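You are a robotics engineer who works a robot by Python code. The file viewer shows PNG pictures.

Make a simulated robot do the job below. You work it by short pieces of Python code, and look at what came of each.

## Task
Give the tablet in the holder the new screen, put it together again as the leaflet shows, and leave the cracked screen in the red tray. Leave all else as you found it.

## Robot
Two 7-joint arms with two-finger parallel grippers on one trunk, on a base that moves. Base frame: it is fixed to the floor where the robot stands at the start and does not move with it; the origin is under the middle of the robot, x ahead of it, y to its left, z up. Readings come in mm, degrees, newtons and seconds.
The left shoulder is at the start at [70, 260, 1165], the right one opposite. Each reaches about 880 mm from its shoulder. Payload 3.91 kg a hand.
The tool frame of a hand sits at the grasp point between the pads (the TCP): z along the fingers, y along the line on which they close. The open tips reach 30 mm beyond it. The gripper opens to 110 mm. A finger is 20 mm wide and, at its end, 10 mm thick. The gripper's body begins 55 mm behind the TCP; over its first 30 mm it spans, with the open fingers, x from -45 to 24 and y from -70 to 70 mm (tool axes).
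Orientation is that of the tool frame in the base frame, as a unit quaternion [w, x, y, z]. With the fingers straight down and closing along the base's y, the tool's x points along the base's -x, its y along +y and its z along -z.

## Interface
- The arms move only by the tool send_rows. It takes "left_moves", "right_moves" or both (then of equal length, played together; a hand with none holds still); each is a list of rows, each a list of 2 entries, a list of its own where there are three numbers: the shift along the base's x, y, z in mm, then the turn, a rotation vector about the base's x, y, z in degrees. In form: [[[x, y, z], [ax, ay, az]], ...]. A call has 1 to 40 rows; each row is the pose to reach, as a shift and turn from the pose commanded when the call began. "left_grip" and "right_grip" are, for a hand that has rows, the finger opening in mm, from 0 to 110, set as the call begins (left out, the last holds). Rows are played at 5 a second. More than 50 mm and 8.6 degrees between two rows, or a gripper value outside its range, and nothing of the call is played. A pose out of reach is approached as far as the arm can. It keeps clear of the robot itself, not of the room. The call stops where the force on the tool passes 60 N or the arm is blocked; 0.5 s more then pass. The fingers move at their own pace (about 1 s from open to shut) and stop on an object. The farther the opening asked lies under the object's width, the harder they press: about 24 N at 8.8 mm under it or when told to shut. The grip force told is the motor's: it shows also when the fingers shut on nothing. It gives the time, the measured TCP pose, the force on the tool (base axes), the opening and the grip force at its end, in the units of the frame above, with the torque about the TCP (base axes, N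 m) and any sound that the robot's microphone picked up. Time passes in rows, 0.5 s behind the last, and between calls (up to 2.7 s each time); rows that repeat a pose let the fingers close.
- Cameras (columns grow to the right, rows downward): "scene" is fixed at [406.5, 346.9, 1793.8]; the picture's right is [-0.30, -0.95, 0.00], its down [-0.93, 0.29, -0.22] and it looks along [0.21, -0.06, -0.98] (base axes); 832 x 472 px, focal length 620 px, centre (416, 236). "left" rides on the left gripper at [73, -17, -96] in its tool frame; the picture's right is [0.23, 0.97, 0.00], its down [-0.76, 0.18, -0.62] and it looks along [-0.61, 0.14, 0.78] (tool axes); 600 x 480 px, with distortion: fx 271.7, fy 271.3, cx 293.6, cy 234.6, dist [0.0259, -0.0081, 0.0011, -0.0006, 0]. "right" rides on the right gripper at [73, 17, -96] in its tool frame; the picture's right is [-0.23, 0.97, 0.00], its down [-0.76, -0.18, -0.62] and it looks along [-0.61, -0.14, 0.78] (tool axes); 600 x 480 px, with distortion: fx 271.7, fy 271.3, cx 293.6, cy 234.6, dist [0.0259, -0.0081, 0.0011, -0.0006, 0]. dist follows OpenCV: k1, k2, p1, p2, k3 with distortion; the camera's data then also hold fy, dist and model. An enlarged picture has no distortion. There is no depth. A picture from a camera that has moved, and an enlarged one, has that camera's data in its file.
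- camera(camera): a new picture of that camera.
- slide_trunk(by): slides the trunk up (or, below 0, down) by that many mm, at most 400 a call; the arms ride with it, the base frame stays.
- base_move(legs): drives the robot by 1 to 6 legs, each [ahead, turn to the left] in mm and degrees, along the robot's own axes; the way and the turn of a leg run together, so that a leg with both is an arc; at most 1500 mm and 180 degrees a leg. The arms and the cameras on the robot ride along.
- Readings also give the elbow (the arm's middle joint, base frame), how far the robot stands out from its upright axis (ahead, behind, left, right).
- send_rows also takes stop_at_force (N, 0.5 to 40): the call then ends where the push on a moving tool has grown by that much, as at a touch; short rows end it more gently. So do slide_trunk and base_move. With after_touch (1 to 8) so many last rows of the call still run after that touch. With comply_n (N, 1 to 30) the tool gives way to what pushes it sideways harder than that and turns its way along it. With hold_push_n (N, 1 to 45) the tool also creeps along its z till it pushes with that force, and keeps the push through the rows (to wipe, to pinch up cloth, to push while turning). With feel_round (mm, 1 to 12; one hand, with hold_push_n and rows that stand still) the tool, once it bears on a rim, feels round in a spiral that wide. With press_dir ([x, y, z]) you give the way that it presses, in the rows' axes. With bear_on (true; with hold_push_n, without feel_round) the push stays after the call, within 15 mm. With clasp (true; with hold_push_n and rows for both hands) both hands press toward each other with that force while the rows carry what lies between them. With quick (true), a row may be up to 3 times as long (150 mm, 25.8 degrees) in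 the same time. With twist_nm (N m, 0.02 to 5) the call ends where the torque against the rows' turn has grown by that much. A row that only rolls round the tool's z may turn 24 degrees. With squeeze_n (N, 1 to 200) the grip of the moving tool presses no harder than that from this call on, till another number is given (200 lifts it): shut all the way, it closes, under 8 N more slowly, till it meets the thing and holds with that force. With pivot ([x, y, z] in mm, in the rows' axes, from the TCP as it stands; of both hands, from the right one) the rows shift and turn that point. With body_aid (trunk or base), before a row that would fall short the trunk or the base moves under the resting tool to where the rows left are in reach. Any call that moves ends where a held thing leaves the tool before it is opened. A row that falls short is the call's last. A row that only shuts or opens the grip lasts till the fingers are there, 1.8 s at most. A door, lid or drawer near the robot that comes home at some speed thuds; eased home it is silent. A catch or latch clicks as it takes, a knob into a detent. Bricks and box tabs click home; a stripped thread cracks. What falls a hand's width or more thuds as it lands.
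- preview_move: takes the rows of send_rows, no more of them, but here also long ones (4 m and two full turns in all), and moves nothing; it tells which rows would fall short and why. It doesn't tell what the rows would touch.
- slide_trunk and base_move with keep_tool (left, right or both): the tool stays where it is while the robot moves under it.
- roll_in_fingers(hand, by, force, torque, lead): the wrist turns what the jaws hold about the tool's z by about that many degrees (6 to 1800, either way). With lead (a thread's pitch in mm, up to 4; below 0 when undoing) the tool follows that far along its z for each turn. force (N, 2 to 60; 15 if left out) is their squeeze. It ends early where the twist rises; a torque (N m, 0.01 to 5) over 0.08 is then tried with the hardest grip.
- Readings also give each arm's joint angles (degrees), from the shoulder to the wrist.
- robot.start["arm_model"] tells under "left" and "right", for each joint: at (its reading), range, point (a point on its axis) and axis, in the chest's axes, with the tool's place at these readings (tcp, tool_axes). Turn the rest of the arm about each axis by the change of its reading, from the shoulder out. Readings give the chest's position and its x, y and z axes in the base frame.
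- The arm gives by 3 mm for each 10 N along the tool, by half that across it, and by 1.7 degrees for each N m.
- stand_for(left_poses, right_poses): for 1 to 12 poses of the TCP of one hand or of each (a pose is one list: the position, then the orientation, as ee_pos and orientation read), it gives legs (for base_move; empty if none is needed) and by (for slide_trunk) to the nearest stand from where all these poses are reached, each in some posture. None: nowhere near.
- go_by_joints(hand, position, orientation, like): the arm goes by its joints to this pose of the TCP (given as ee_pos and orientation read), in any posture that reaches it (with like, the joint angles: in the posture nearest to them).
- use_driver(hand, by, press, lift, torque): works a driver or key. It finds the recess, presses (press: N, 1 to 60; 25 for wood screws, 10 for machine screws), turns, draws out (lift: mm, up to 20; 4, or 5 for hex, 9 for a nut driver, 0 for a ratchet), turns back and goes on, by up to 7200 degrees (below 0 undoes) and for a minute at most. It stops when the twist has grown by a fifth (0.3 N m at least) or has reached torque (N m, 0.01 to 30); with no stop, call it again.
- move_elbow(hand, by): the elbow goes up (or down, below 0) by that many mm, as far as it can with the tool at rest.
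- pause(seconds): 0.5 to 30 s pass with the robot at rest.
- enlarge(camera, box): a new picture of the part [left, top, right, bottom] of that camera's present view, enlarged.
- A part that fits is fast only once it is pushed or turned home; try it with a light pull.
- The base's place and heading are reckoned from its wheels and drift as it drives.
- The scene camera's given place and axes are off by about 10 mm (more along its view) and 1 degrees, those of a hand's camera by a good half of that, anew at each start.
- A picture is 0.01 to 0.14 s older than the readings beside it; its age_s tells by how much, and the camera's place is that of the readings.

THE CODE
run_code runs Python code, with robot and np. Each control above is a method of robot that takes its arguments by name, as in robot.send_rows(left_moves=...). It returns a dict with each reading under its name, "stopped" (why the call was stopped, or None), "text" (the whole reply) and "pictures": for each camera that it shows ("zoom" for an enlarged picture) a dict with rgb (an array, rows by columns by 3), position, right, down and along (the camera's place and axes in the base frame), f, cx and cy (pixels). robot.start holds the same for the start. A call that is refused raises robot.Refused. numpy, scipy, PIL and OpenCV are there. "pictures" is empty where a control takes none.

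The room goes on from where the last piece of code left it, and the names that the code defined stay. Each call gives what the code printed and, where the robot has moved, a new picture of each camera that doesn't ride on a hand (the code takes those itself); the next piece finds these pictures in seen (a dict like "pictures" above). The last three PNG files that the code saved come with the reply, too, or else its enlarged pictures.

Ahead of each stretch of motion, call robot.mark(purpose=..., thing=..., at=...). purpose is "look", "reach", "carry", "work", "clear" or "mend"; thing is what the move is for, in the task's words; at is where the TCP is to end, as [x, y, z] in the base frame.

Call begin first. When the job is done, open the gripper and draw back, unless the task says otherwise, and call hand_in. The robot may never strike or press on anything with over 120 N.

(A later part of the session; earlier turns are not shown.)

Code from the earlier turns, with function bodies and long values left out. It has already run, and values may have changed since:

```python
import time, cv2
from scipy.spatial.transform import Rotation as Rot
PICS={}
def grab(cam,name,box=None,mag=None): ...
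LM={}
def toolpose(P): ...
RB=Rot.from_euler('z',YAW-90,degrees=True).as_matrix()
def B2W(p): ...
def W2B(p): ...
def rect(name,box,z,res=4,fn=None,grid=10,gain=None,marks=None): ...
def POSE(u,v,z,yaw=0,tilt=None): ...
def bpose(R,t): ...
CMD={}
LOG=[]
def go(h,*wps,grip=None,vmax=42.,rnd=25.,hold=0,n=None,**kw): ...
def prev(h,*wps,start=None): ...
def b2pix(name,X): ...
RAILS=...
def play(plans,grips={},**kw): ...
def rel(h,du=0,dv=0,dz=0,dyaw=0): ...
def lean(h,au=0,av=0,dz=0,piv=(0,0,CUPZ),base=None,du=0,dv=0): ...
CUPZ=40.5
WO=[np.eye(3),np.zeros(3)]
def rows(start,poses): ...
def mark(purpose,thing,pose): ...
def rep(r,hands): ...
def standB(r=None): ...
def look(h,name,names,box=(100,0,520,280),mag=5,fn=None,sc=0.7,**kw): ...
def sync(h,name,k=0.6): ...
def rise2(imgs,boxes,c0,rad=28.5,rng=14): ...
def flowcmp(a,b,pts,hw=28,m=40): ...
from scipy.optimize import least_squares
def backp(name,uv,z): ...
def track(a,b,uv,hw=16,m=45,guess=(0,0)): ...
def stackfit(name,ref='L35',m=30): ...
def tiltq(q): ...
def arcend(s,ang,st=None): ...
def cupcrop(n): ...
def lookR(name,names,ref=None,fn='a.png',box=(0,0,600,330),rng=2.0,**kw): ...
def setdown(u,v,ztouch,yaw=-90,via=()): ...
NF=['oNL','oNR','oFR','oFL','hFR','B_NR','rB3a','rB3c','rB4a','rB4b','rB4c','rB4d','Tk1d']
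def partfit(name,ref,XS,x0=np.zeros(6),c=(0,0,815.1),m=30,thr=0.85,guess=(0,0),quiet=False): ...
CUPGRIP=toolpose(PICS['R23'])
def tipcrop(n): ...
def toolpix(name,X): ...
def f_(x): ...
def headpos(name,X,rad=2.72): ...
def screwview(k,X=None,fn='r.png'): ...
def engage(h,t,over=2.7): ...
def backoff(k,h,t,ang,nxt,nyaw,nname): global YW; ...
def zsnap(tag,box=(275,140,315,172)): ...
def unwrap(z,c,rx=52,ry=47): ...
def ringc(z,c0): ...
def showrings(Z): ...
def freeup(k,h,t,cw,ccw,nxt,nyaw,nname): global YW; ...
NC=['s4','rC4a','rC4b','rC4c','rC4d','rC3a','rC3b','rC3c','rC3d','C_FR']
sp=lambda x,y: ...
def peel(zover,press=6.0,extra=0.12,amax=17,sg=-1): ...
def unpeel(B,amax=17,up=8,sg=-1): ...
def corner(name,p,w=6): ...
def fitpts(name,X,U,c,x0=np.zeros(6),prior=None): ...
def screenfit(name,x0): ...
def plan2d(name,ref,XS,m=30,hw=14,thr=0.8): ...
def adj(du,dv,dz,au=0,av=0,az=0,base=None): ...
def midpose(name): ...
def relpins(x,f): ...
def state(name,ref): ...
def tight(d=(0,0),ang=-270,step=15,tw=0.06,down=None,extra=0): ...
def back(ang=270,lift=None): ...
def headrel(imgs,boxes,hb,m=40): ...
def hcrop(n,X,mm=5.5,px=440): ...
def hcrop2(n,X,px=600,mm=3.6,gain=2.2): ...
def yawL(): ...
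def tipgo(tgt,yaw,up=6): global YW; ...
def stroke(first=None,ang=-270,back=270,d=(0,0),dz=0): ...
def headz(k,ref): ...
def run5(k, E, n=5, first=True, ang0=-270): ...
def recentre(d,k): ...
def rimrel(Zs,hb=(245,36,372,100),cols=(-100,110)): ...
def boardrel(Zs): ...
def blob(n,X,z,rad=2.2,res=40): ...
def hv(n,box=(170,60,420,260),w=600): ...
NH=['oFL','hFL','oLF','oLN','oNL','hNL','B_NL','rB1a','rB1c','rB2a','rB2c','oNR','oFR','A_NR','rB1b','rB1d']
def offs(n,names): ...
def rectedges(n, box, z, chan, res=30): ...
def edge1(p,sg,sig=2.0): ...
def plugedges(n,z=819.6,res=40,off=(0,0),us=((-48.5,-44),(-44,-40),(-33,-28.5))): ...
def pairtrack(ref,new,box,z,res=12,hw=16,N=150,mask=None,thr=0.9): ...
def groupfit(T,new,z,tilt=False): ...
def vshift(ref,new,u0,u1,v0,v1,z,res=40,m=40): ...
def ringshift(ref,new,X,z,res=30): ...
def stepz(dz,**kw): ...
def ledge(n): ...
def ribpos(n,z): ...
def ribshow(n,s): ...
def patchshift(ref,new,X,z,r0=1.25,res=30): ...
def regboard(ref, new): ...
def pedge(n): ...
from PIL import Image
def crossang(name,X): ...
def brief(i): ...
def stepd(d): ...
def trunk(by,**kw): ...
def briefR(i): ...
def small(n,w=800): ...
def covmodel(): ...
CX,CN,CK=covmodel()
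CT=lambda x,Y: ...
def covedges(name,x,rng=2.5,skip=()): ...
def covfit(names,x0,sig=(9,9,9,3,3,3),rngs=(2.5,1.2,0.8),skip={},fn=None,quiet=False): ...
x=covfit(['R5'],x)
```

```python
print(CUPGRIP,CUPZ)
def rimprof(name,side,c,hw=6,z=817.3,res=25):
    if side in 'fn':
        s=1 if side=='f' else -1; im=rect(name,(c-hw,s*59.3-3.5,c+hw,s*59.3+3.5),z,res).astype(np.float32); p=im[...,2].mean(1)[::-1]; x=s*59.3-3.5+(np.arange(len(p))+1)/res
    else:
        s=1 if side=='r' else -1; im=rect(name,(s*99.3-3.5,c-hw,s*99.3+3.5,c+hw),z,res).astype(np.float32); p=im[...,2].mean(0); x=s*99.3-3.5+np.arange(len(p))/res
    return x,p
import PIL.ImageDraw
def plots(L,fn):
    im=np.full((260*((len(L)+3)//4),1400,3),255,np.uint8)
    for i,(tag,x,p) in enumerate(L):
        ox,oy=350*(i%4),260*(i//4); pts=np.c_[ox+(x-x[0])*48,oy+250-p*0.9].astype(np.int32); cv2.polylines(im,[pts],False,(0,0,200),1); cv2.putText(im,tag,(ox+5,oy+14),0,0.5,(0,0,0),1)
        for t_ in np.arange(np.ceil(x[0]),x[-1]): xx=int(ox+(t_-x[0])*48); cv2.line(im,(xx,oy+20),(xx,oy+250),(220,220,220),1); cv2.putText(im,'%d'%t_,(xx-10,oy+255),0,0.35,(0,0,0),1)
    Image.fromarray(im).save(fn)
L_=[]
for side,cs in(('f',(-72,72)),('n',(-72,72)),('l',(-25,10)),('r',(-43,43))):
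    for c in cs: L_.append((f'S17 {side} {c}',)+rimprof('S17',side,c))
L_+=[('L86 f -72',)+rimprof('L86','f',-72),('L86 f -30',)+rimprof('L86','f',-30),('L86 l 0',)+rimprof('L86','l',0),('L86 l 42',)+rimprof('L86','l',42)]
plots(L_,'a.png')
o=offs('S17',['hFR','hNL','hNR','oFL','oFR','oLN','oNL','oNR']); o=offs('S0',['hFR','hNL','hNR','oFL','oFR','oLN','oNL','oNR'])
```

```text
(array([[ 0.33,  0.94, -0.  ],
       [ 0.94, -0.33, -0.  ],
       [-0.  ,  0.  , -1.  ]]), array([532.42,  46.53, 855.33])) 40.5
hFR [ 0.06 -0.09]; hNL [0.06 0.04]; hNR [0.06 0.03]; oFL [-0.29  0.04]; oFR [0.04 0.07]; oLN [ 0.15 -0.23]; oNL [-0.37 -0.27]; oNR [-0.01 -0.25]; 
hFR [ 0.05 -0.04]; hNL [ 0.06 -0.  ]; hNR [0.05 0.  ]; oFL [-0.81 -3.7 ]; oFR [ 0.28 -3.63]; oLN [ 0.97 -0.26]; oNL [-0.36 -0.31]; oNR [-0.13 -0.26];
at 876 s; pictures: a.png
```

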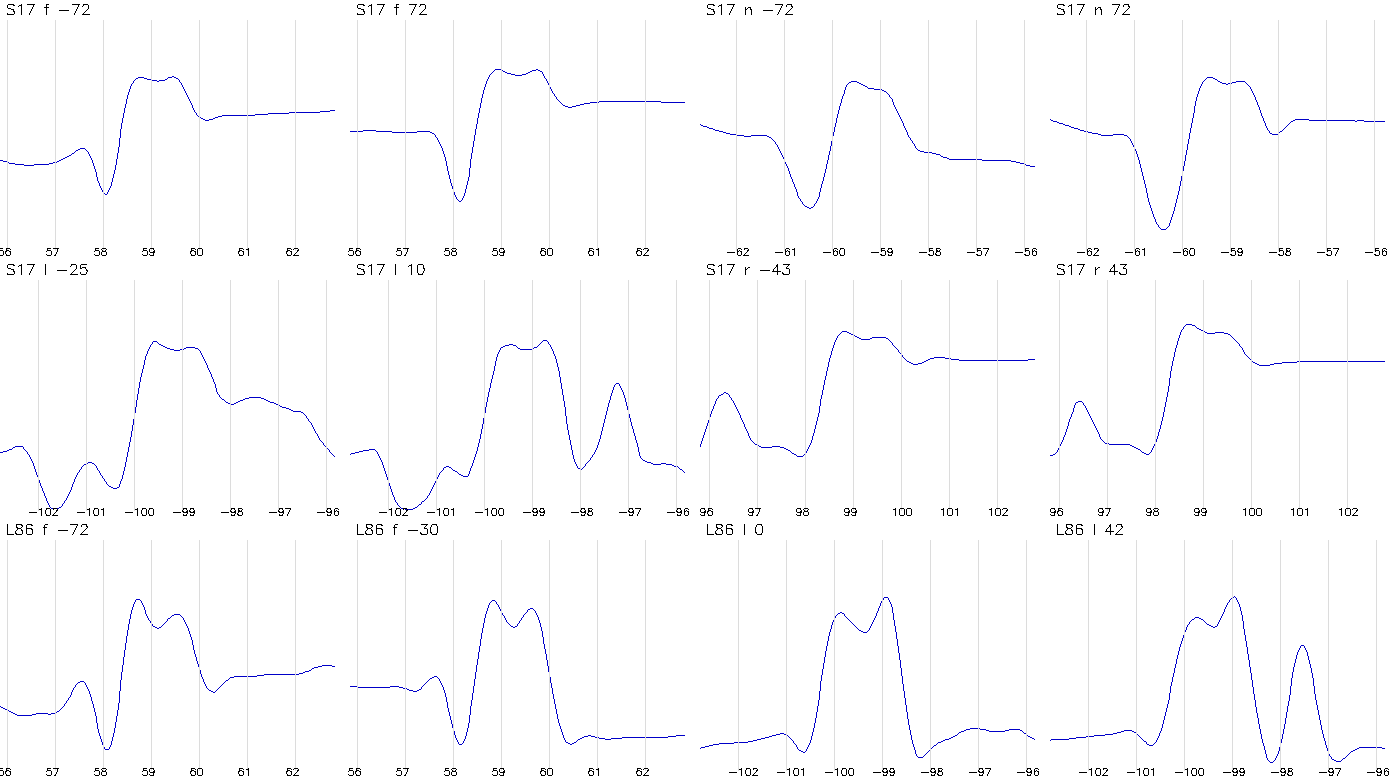

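```python
sync('right','R55',k=0.0)
COV=np.array([265.68,-43.26,814.84,-0.05,1.87,0.1])
hov=adj(0,0,0,av=1.87,base=POSE(265.68-1.0+0.2,-43.26,814.84+39.6+7,-89.9))
mark('reach','back cover',hov)
r=go('right',POSE(275,-30,900,-96),hov,rnd=25)
P=lookR('R56',NC,fn='a.png',rng=2.5)
x=covfit(['R56'],COV,fn='r.png')
R,t=toolpose(P); print('cup face',W2B(t+R@[0,0,39.6]).round(2))
rect('R56',(240,-70,300,-15),W2B(t+R@[0,0,39.6])[2]+1.0,8,'r2.png',grid=5)
```

```text
right at [ 317.44   40.97  937.17 -112.19   -1.32   -0.25] cmd [266.19 -43.26 861.42 -89.9    0.     1.87] F [-0.4 -0.1 -1.1] T [ 0.01 -0.03  0.  ] w 16.6 gf 23.8
  t 876.4 stopped:  ['right hand out of reach, approached as far as the arm can: row 1 (row 1: joint 3, 4 at its end (1 is at the shoulder); short by 8.0 mm and 1.0 degrees)']
R56 good 7 of 7 rms 0.51 delta [-1.58  0.78 -1.84 -0.02  0.02 -0.06] tool [ 315.78   41.64  935.33 -112.25   -1.34   -0.23]
  R56 {np.str_('near'): (45, 0.01), np.str_('far'): (33, -0.0), np.str_('right'): (7, 0.05), np.str_('left'): (15, 0.0), np.str_('slotL'): (7, 0.04), np.str_('slotR'): (7, 0.12), np.str_('slotv'): (14, 0.01)}
cover [265.42 -43.1  815.26  -0.37   1.89  -0.  ] sd [0.09 0.05 0.09 0.05 0.08 0.06]
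cup face [315.94  40.72 895.74]
at 876 s; pictures: scene, a.png, r.png, r2.png
```

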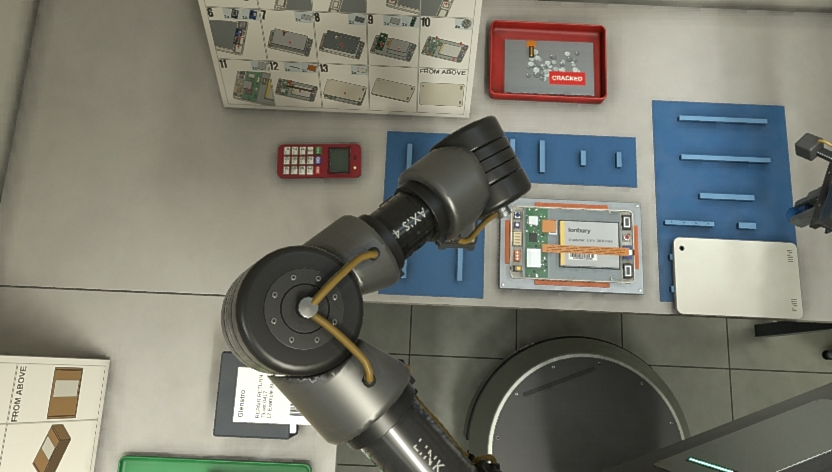

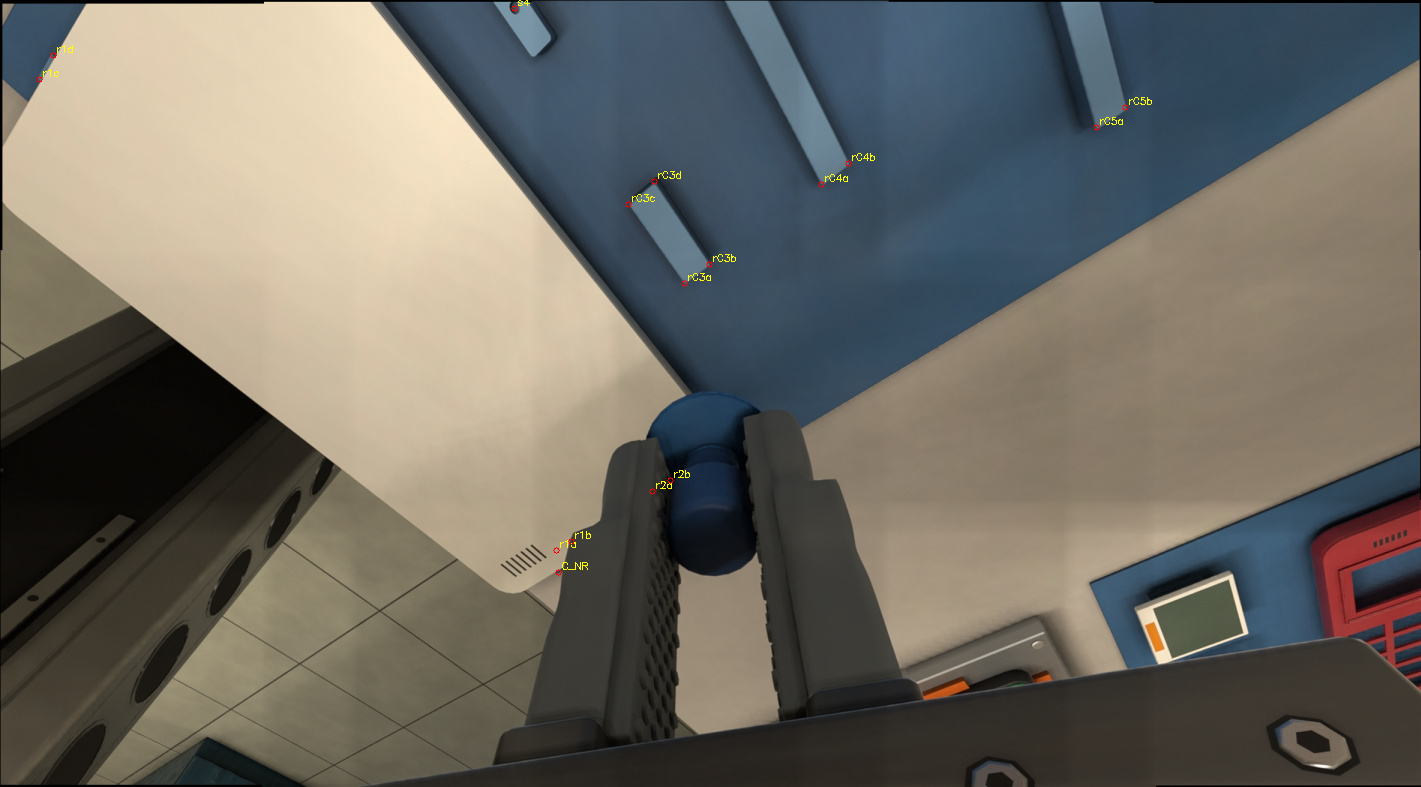

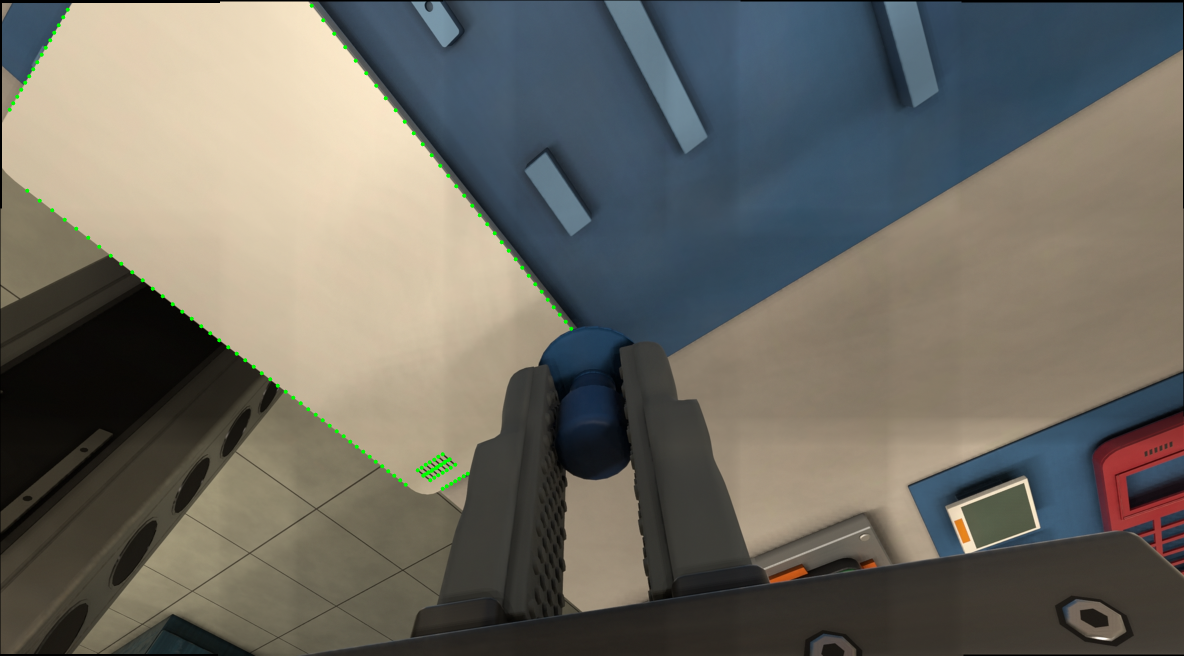

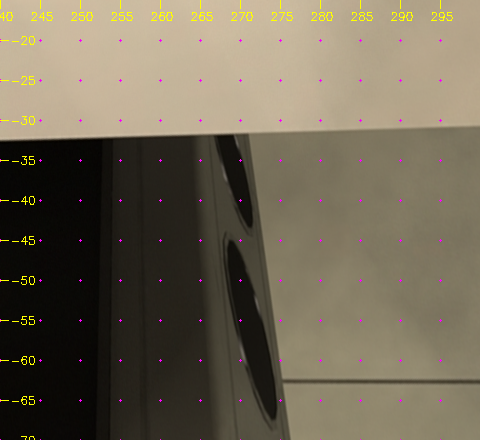

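```python
print(r['text'])
R,t=toolpose(PICS['R56']); CMD['right']=(t,R)
q=robot.preview_move(right_moves=rows(CMD['right'],[POSE(275,-30,900,-96),hov])); print(q['text'])
```

```text
clock: 876.4
left_ee_pos: [597.4, 231.9, 951.0]
left_orientation: [0.001, 0.814, 0.581, -0.002]
left_ft_force: [-0.8, -0.6, 0.4]
left_ft_torque: [0.01, -0.01, 0.0]
left_grip_width: 39.9
left_gripper_force: 0.0
left_joint angles: [111.4, 27.1, -115.4, 109.6, -69.2, 12.9, 58.9]
left_elbow: [486.9, 432.4, 1289.7]
right_ee_pos: [463.9, -268.6, 935.6]
right_orientation: [-0.006, 0.912, 0.411, -0.01]
right_ft_force: [0.0, 0.4, -1.1]
right_ft_torque: [-0.03, 0.0, 0.0]
right_grip_width: 16.6
right_gripper_force: 23.8
right_joint angles: [130.2, 34.7, -146.1, 143.8, -46.8, -0.6, -44.0]
right_elbow: [459.8, -441.3, 1364.0]
right hand out of reach, approached as far as the arm can: row 1 (row 1: joint 3, 4 at its end (1 is at the shoulder); short by 8.0 mm and 1.0 degrees)
right joints allow a turn about the tool's z of: [210.0, -120.0]
trunk travel left (down, up): [-684.0, 256.0]
robot x, y, heading: [108.0, 3.7, 2.6]
stands out: [562.0, 284.0, 482.0, 541.0]
chest position: [106.2, 6.4, 1174.2]
chest axes: [[0.9989, 0.046, -0.0003], [-0.046, 0.9989, 0.0], [0.0003, 0.0, 1.0]]
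right hand would fall short: row 1, 2 (row 1: joint 3, 4 at its end (1 is at the shoulder); short by 87.0 mm and 16.0 degrees; the last pose is in reach with the trunk moved by 100.0 mm; with body_aid the robot looks for a place from which the rows are in reach)
at 876 s; pictures: scene
```

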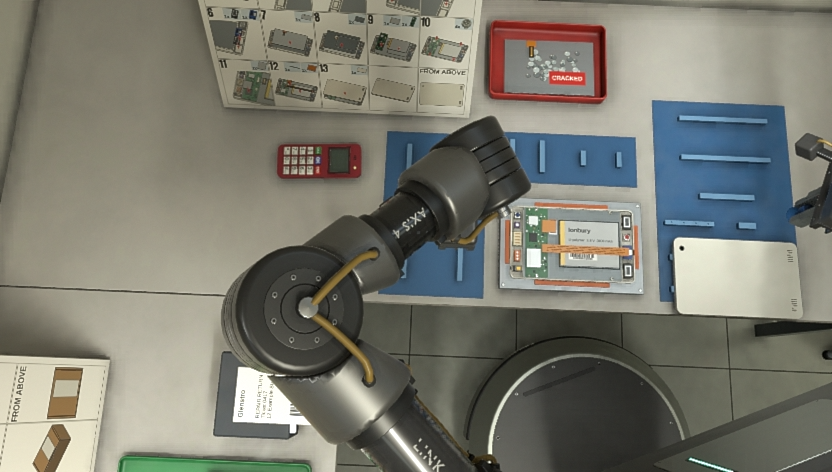

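```python
def dn(p,d): return (p[0]-np.array([0,0,d]),p[1])
seat=POSE(-1,0,860,-89.9)
for d in(110,150,190):
    print('--- trunk +',d)
    route=[POSE(300,20,935-d*0+40,-105),POSE(270,-35,900,-93),hov,POSE(265,-43,850,-89.9),POSE(265,-43,880,-89.9),POSE(130,-20,880,-89.9),POSE(-1,0,875,-89.9),seat,lean('right',17,dz=-7,base=seat,piv=(0,-15,CUPZ)),seat,lean('right',-17,dz=-7,base=seat,piv=(0,15,CUPZ)),POSE(0,10,890,-90),POSE(428,103,880,-90),POSE(428,103,839,-90),POSE(428,103,930,-90)]
    prev('right',*[dn(p,d) for p in route])
print(standB())
```

```text
--- trunk + 110
every row is in reach
--- trunk + 150
every row is in reach
--- trunk + 190
every row is in reach
[ 178.04 -385.64   21.92]
at 876 s; pictures: scene
```

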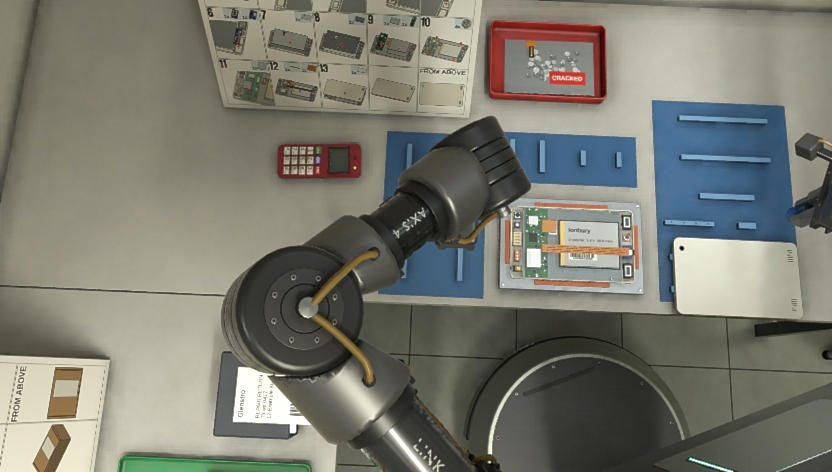

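```python
mark('reach','back cover',hov)
r=robot.slide_trunk(by=140,keep_tool='both'); LOG.append(({'trunk':140},{},{k:v for k,v in r.items() if k!='pictures'})); rep(r,['left','right']); print(r['chest position'],r['right_joint angles'])
P=lookR('R57',NC,fn=None,rng=2.5)
R,t=toolpose(P); CMD['right']=(t,R)
prev('right',POSE(275,-30,900,-96),hov)
Image.fromarray(hv('R57',box=(0,0,600,330))).save('a.png')
```

```text
left at [-199.77    0.76  948.94  -89.73    0.04   -0.18] cmd [-200.    0.  950.  -90.    0.    0.] F [0.4 0.  0.3] T [-0.05 -0.02  0.01] w 39.9 gf 0.1
right at [ 317.62   41.3   936.8  -112.22   -1.33   -0.26] cmd [ 315.78   41.64  935.33 -112.25   -1.34   -0.23] F [ 0.1 -0.2  0.4] T [0.01 0.03 0.  ] w 16.6 gf 23.7
  t 879.1 stopped:  []
[107.0, 5.4, 1312.2] [104.2, 33.6, -147.0, 132.9, -43.3, -19.3, -51.8]
R57 good 7 of 7 rms 0.57 delta [-1.56  0.71 -1.87 -0.02  0.02 -0.05] tool [ 315.99   41.94  934.91 -112.26   -1.35   -0.23]
every row is in reach
at 879 s; pictures: scene, a.png
```

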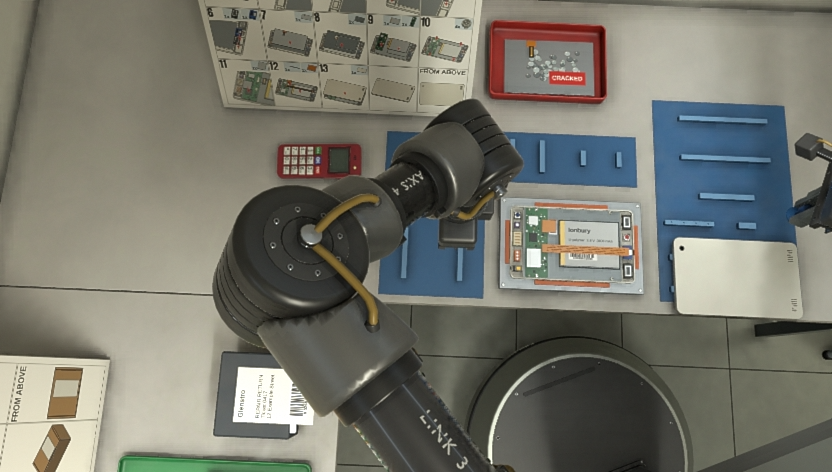

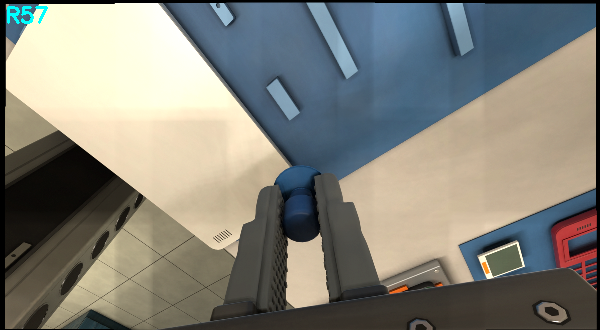

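```python
r=go('right',POSE(275,-30,900,-96),hov,rnd=25)
P=lookR('R58',NC,fn='a.png',rng=2.5)
x=covfit(['R58'],COV,fn='r.png')
R,t=toolpose(P); cf=W2B(t+R@[0,0,39.6]); print('cup face',cf.round(2))
rect('R58',(240,-70,300,-15),cf[2]+1.0,8,'r2.png',grid=5)
```

```text
right at [267.07 -43.27 861.93 -89.83   0.2    1.78] cmd [266.19 -43.26 861.42 -89.9    0.     1.87] F [ 0.3 -0.1 -0.2] T [0.01 0.   0.  ] w 16.6 gf 24.1
  t 880.8 stopped:  []
R58 good 7 of 7 rms 0.36 delta [-0.56 -0.72 -0.83  0.06  0.08  0.01] tool [266.38 -43.88 860.99 -89.82   0.26   1.86]
  R58 {np.str_('near'): (30, -0.0), np.str_('far'): (38, 0.01), np.str_('right'): (13, 0.02), np.str_('slotR'): (5, 0.14), np.str_('slotv'): (11, 0.03), np.str_('slotL'): (4, 0.05)}
cover [265.63 -43.28 814.84  -0.03   1.94   0.12] sd [0.13 0.03 0.05 0.06 0.05 0.02]
cup face [265.09 -43.7  821.41]
at 881 s; pictures: scene, a.png, r.png, r2.png
```

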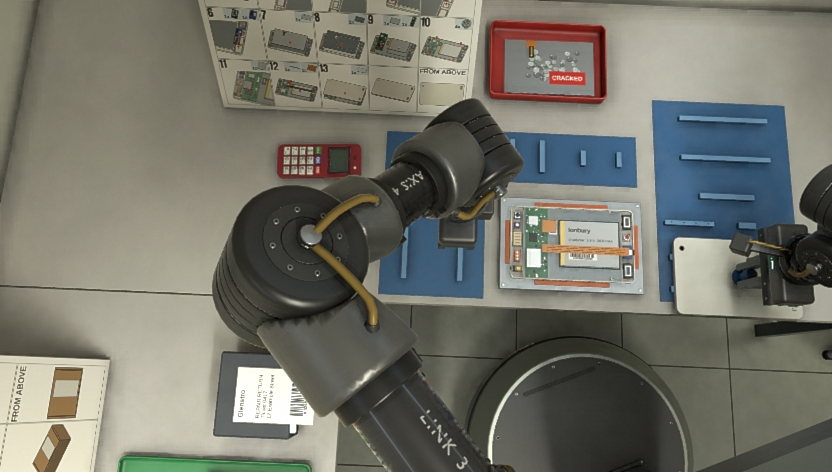

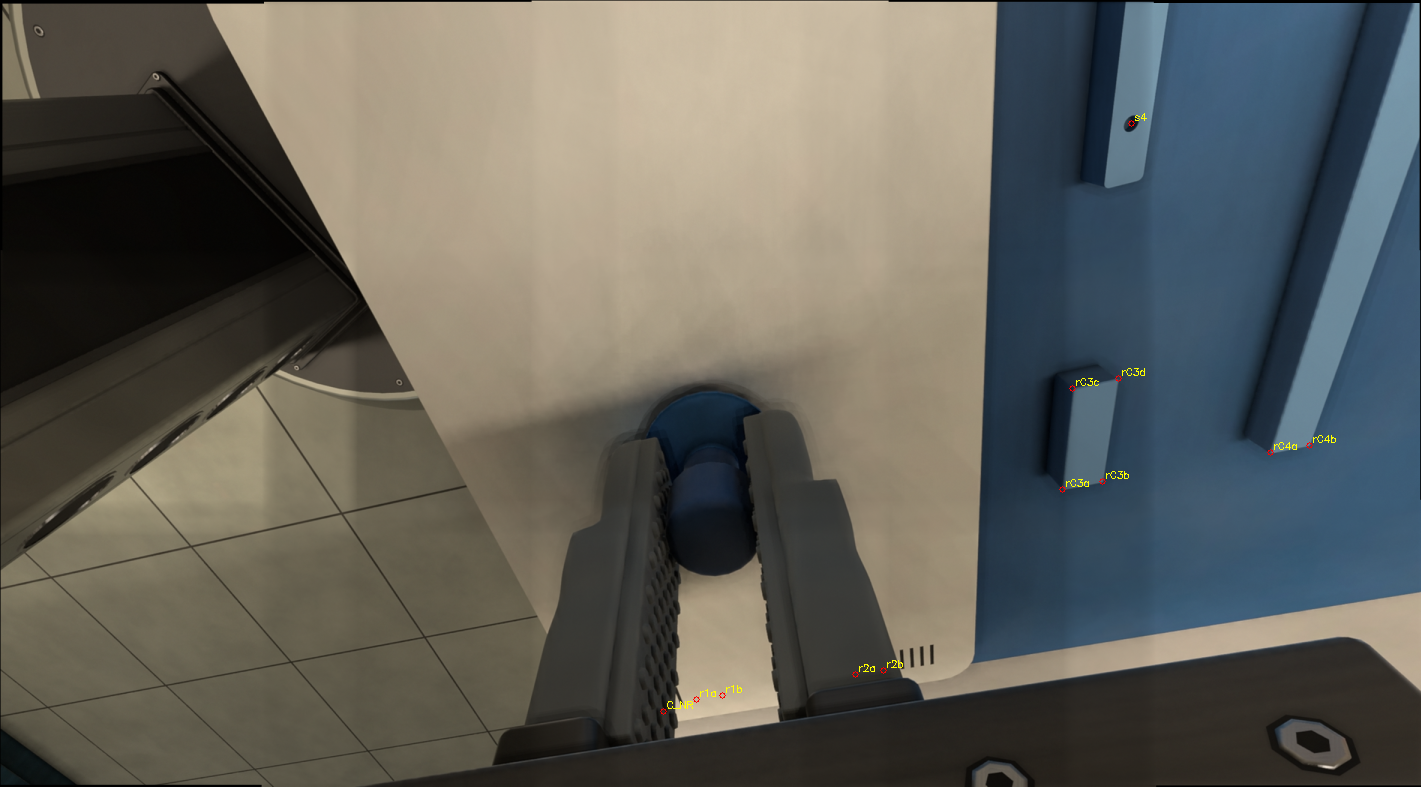

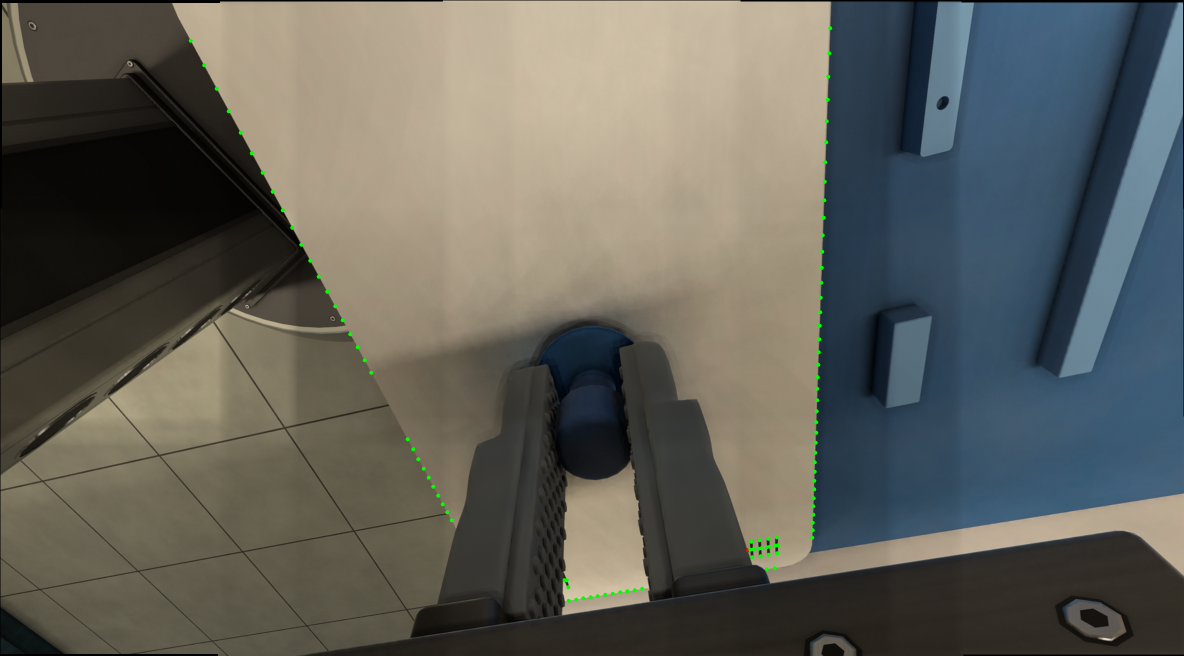

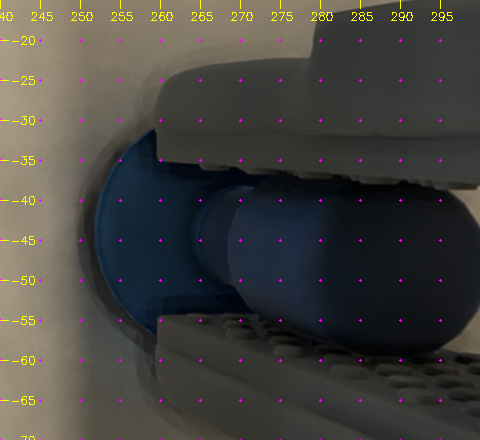

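```python
mark('reach','back cover',rel('right',-1.1,0.5,-9.3))
ps=[rel('right',-0.8,0.35,-3.5),rel('right',-1.1,0.5,-5.8)]+[rel('right',-1.15,0.5,z) for z in(-7.3,-8.5,-9.3,-9.3,-9.3)]
r=play({'right':ps},{}); print((RB.T@WO[0]@np.array(r['right_mean force'])).round(2),r.get('heard'))
P=lookR('R59',NC,ref='R58',fn=None,rng=2.5)
x=covfit(['R59'],COV,fn='r.png')
```

```text
right at [265.79 -42.34 854.09 -90.03   0.21   1.81] cmd [265.04 -42.76 852.12 -89.9    0.     1.87] F [-0.  -0.9  2.9] T [-0.01 -0.    0.  ] w 16.6 gf 24.4
  t 882.3 stopped:  []
[ 0.18 -0.33  2.17] None
R59 good 7 of 7 rms 0.41 delta [-0.43 -1.07 -0.99  0.01  0.08  0.18] tool [265.28 -43.18 853.01 -89.85   0.21   1.89]
  R59 {np.str_('near'): (36, -0.01), np.str_('far'): (39, 0.01), np.str_('slotR'): (3, 0.15), np.str_('slotv'): (7, 0.0), np.str_('slotL'): (4, 0.05)}
cover [265.26 -43.41 814.88   0.09   1.99   0.1 ] sd [0.16 0.05 0.05 0.1  0.05 0.02]
at 882 s; pictures: scene, r.png
```

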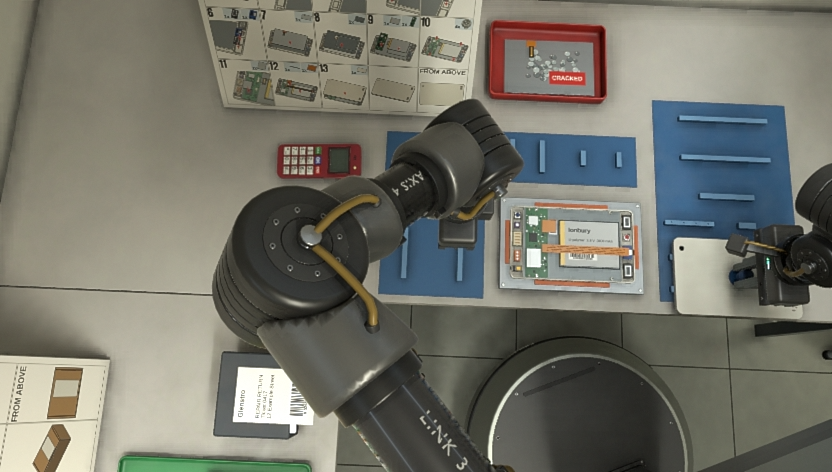

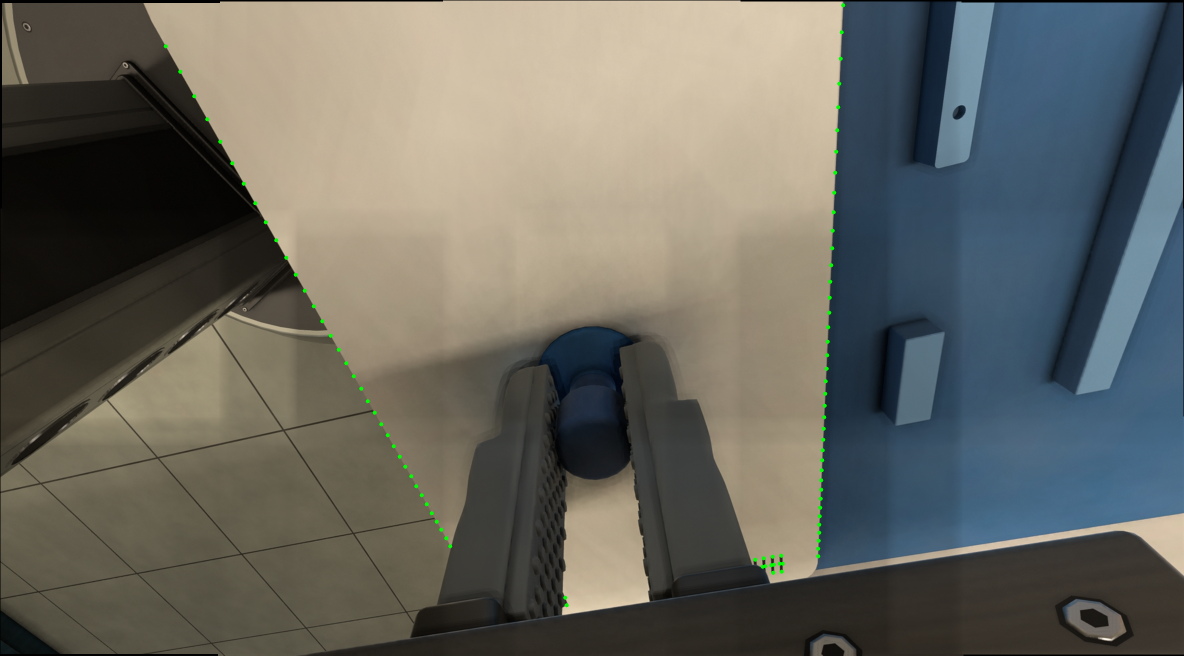

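```python
mark('carry','back cover',rel('right',0,0,14))
b=CMD['right']
ps=[rel('right',0,0,z) for z in(-1.1,-2.0,-2.0,-0.5,2,6)]+[adj(0,0,11,av=-0.8),adj(0,0,15,av=-1.6)]
r=play({'right':ps},{}); print(r.get('heard'))
P=lookR('R60',NC,ref='R59',fn=None,rng=2.5)
def covguess(name,ref,xr):
    R,t=toolpose(PICS[name]); R0,t0=toolpose(PICS[ref]); D=RB.T@R@R0.T@RB
    return np.r_[W2B(t)+D@(xr[:3]-W2B(t0)),Rot.from_matrix(D@Rot.from_rotvec(np.radians(xr[3:])).as_matrix()).as_rotvec(degrees=True)]
x59=x.copy(); g=covguess('R60','R59',x59); print('if attached',g.round(2))
x60=covfit(['R60'],g,fn='r.png')
```

```text
right at [266.28 -43.07 868.25 -90.02   0.29   0.21] cmd [263.92 -42.76 867.14 -89.9    0.     0.27] F [-0.1 -0.7 -0.9] T [-0.04  0.01 -0.02] w 16.6 gf 24.5
  t 884.3 stopped:  []
None
R60 good 7 of 7 rms 0.3 delta [-1.58 -0.29 -1.9   0.03  0.09  0.06] tool [264.58 -43.23 866.23 -89.95   0.32   0.3 ]
if attached [265.61 -43.38 828.12   0.2    0.39  -0.  ]
  R60 {np.str_('near'): (37, -0.0), np.str_('far'): (38, -0.01), np.str_('right'): (12, -0.22), np.str_('slotv'): (7, -0.18), np.str_('slotL'): (4, 0.37), np.str_('slotR'): (2, 0.05)}
cover [262.87 -44.27 828.55   2.12   0.04   0.  ] sd [0.17 0.05 0.05 0.1  0.05 0.02]
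at 884 s; pictures: scene, r.png
```

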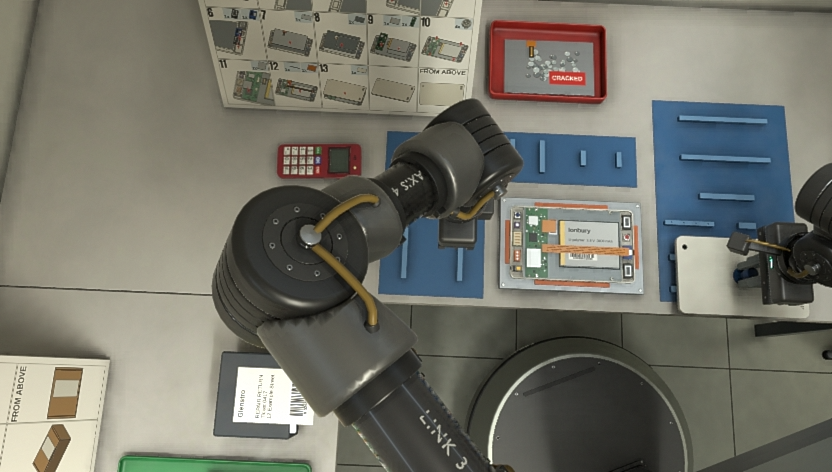

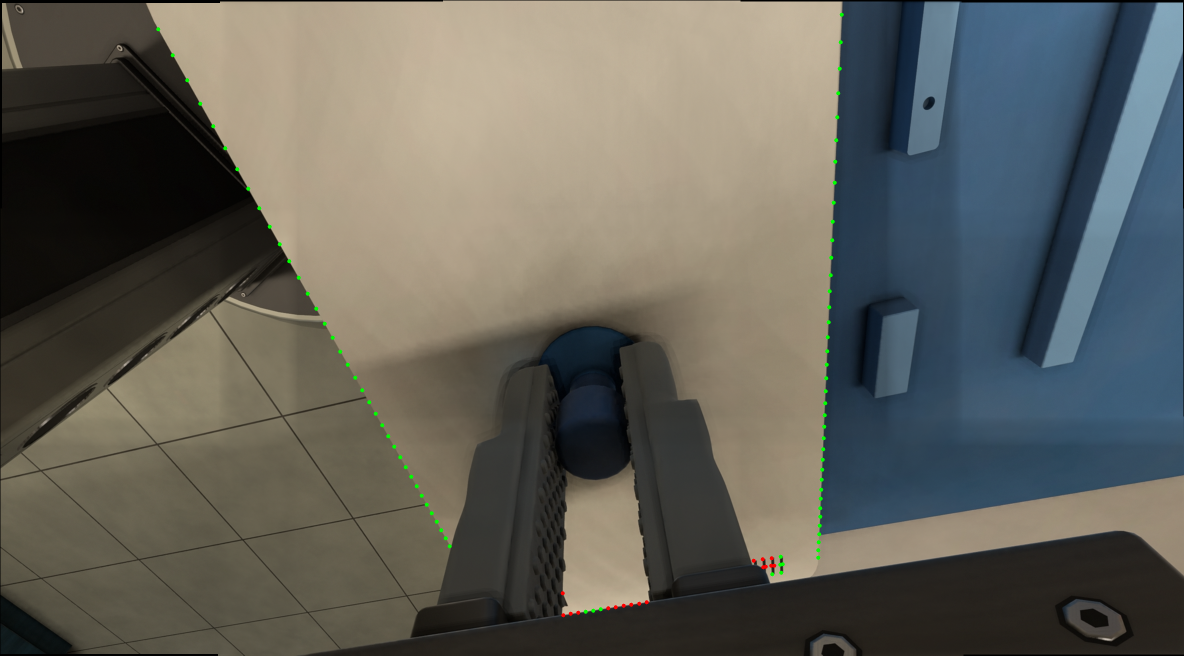

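```python
x60=covfit(['R60'],g,rngs=(1.2,0.8,0.6),skip={'R60':('right',)})
R,t=toolpose(PICS['R60'])
def covmove(xc,xt,base):
    # tool pose that brings the cover from xc to xt
    Dq=Rot.from_rotvec(np.radians(xt[3:])).as_matrix()@Rot.from_rotvec(np.radians(xc[3:])).as_matrix().T; D=RB@Dq@RB.T
    t,R=base; return (B2W(xt[:3])+D@(t-B2W(xc[:3])),D@R)
CMD['right']=(t,CMD['right'][1])
tg=lambda u,v,z:covmove(x60,np.array([u,v,z,0,0,0.05]),CMD['right'])
w1,w2,w3=tg(240,-39,840),tg(0,0,840),tg(0,0,829)
mark('carry','back cover',w3)
r=go('right',w1,w2,w3,rnd=8,vmax=40); print(r.get('heard'))
P=lookR('R61',NF+['B_FR'],fn='a.png',rng=2.5)
g=covguess('R61','R60',x60); print('expected',g.round(2))
x61=covfit(['R61'],g,rngs=(1.2,0.8,0.6),skip={'R61':('right',)})
P=grab('scene','S18',box=[480,170,680,310],mag=6); rect('S18',(-125,-85,125,85),829,4.5,'r.png',grid=10)
P=look('left','L87',NH,mag=4,box=(100,0,520,280),tol=4); Image.fromarray(hv('L87',box=(150,120,450,300),w=1000)).save('z.png')
```

```text
R60 {np.str_('near'): (36, -0.01), np.str_('far'): (39, 0.01), np.str_('slotR'): (3, 0.14), np.str_('slotv'): (6, 0.01), np.str_('slotL'): (4, 0.05)}
cover [265.62 -43.38 828.03   0.23   0.05  -0.03] sd [0.16 0.05 0.04 0.1  0.05 0.02]
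right at [ -1.21   1.15 868.61 -89.54   0.23   0.26] cmd [ -1.08   0.31 867.2  -89.82  -0.23   0.22] F [-0.9  0.5 -1. ] T [-0.02 -0.02 -0.01] w 16.6 gf 23.5
  t 886.4 stopped:  []
None
R61 good 10 of 14 rms 0.64 delta [-0.81 -0.08 -1.18 -0.02 -0.1  -0.04] tool [ -1.86   0.98 867.56 -89.59   0.21   0.16]
expected [ -0.72   0.76 829.37   0.12  -0.09   0.34]
  R61 {np.str_('near'): (36, 0.0), np.str_('far'): (39, 0.01), np.str_('slotR'): (3, 0.16), np.str_('slotv'): (7, 0.04), np.str_('slotL'): (4, 0.06)}
cover [ -0.76   0.72 829.27   0.1   -0.15   0.36] sd [0.16 0.05 0.04 0.1  0.05 0.02]
L87 good 7 of 11 rms 1.07 delta [-0.75 -0.64  0.26 -0.07 -0.06  0.04] tool [-200.51    0.23  949.75  -89.69   -0.03   -0.23]
at 886 s; pictures: scene, a.png, r.png, z.png
```

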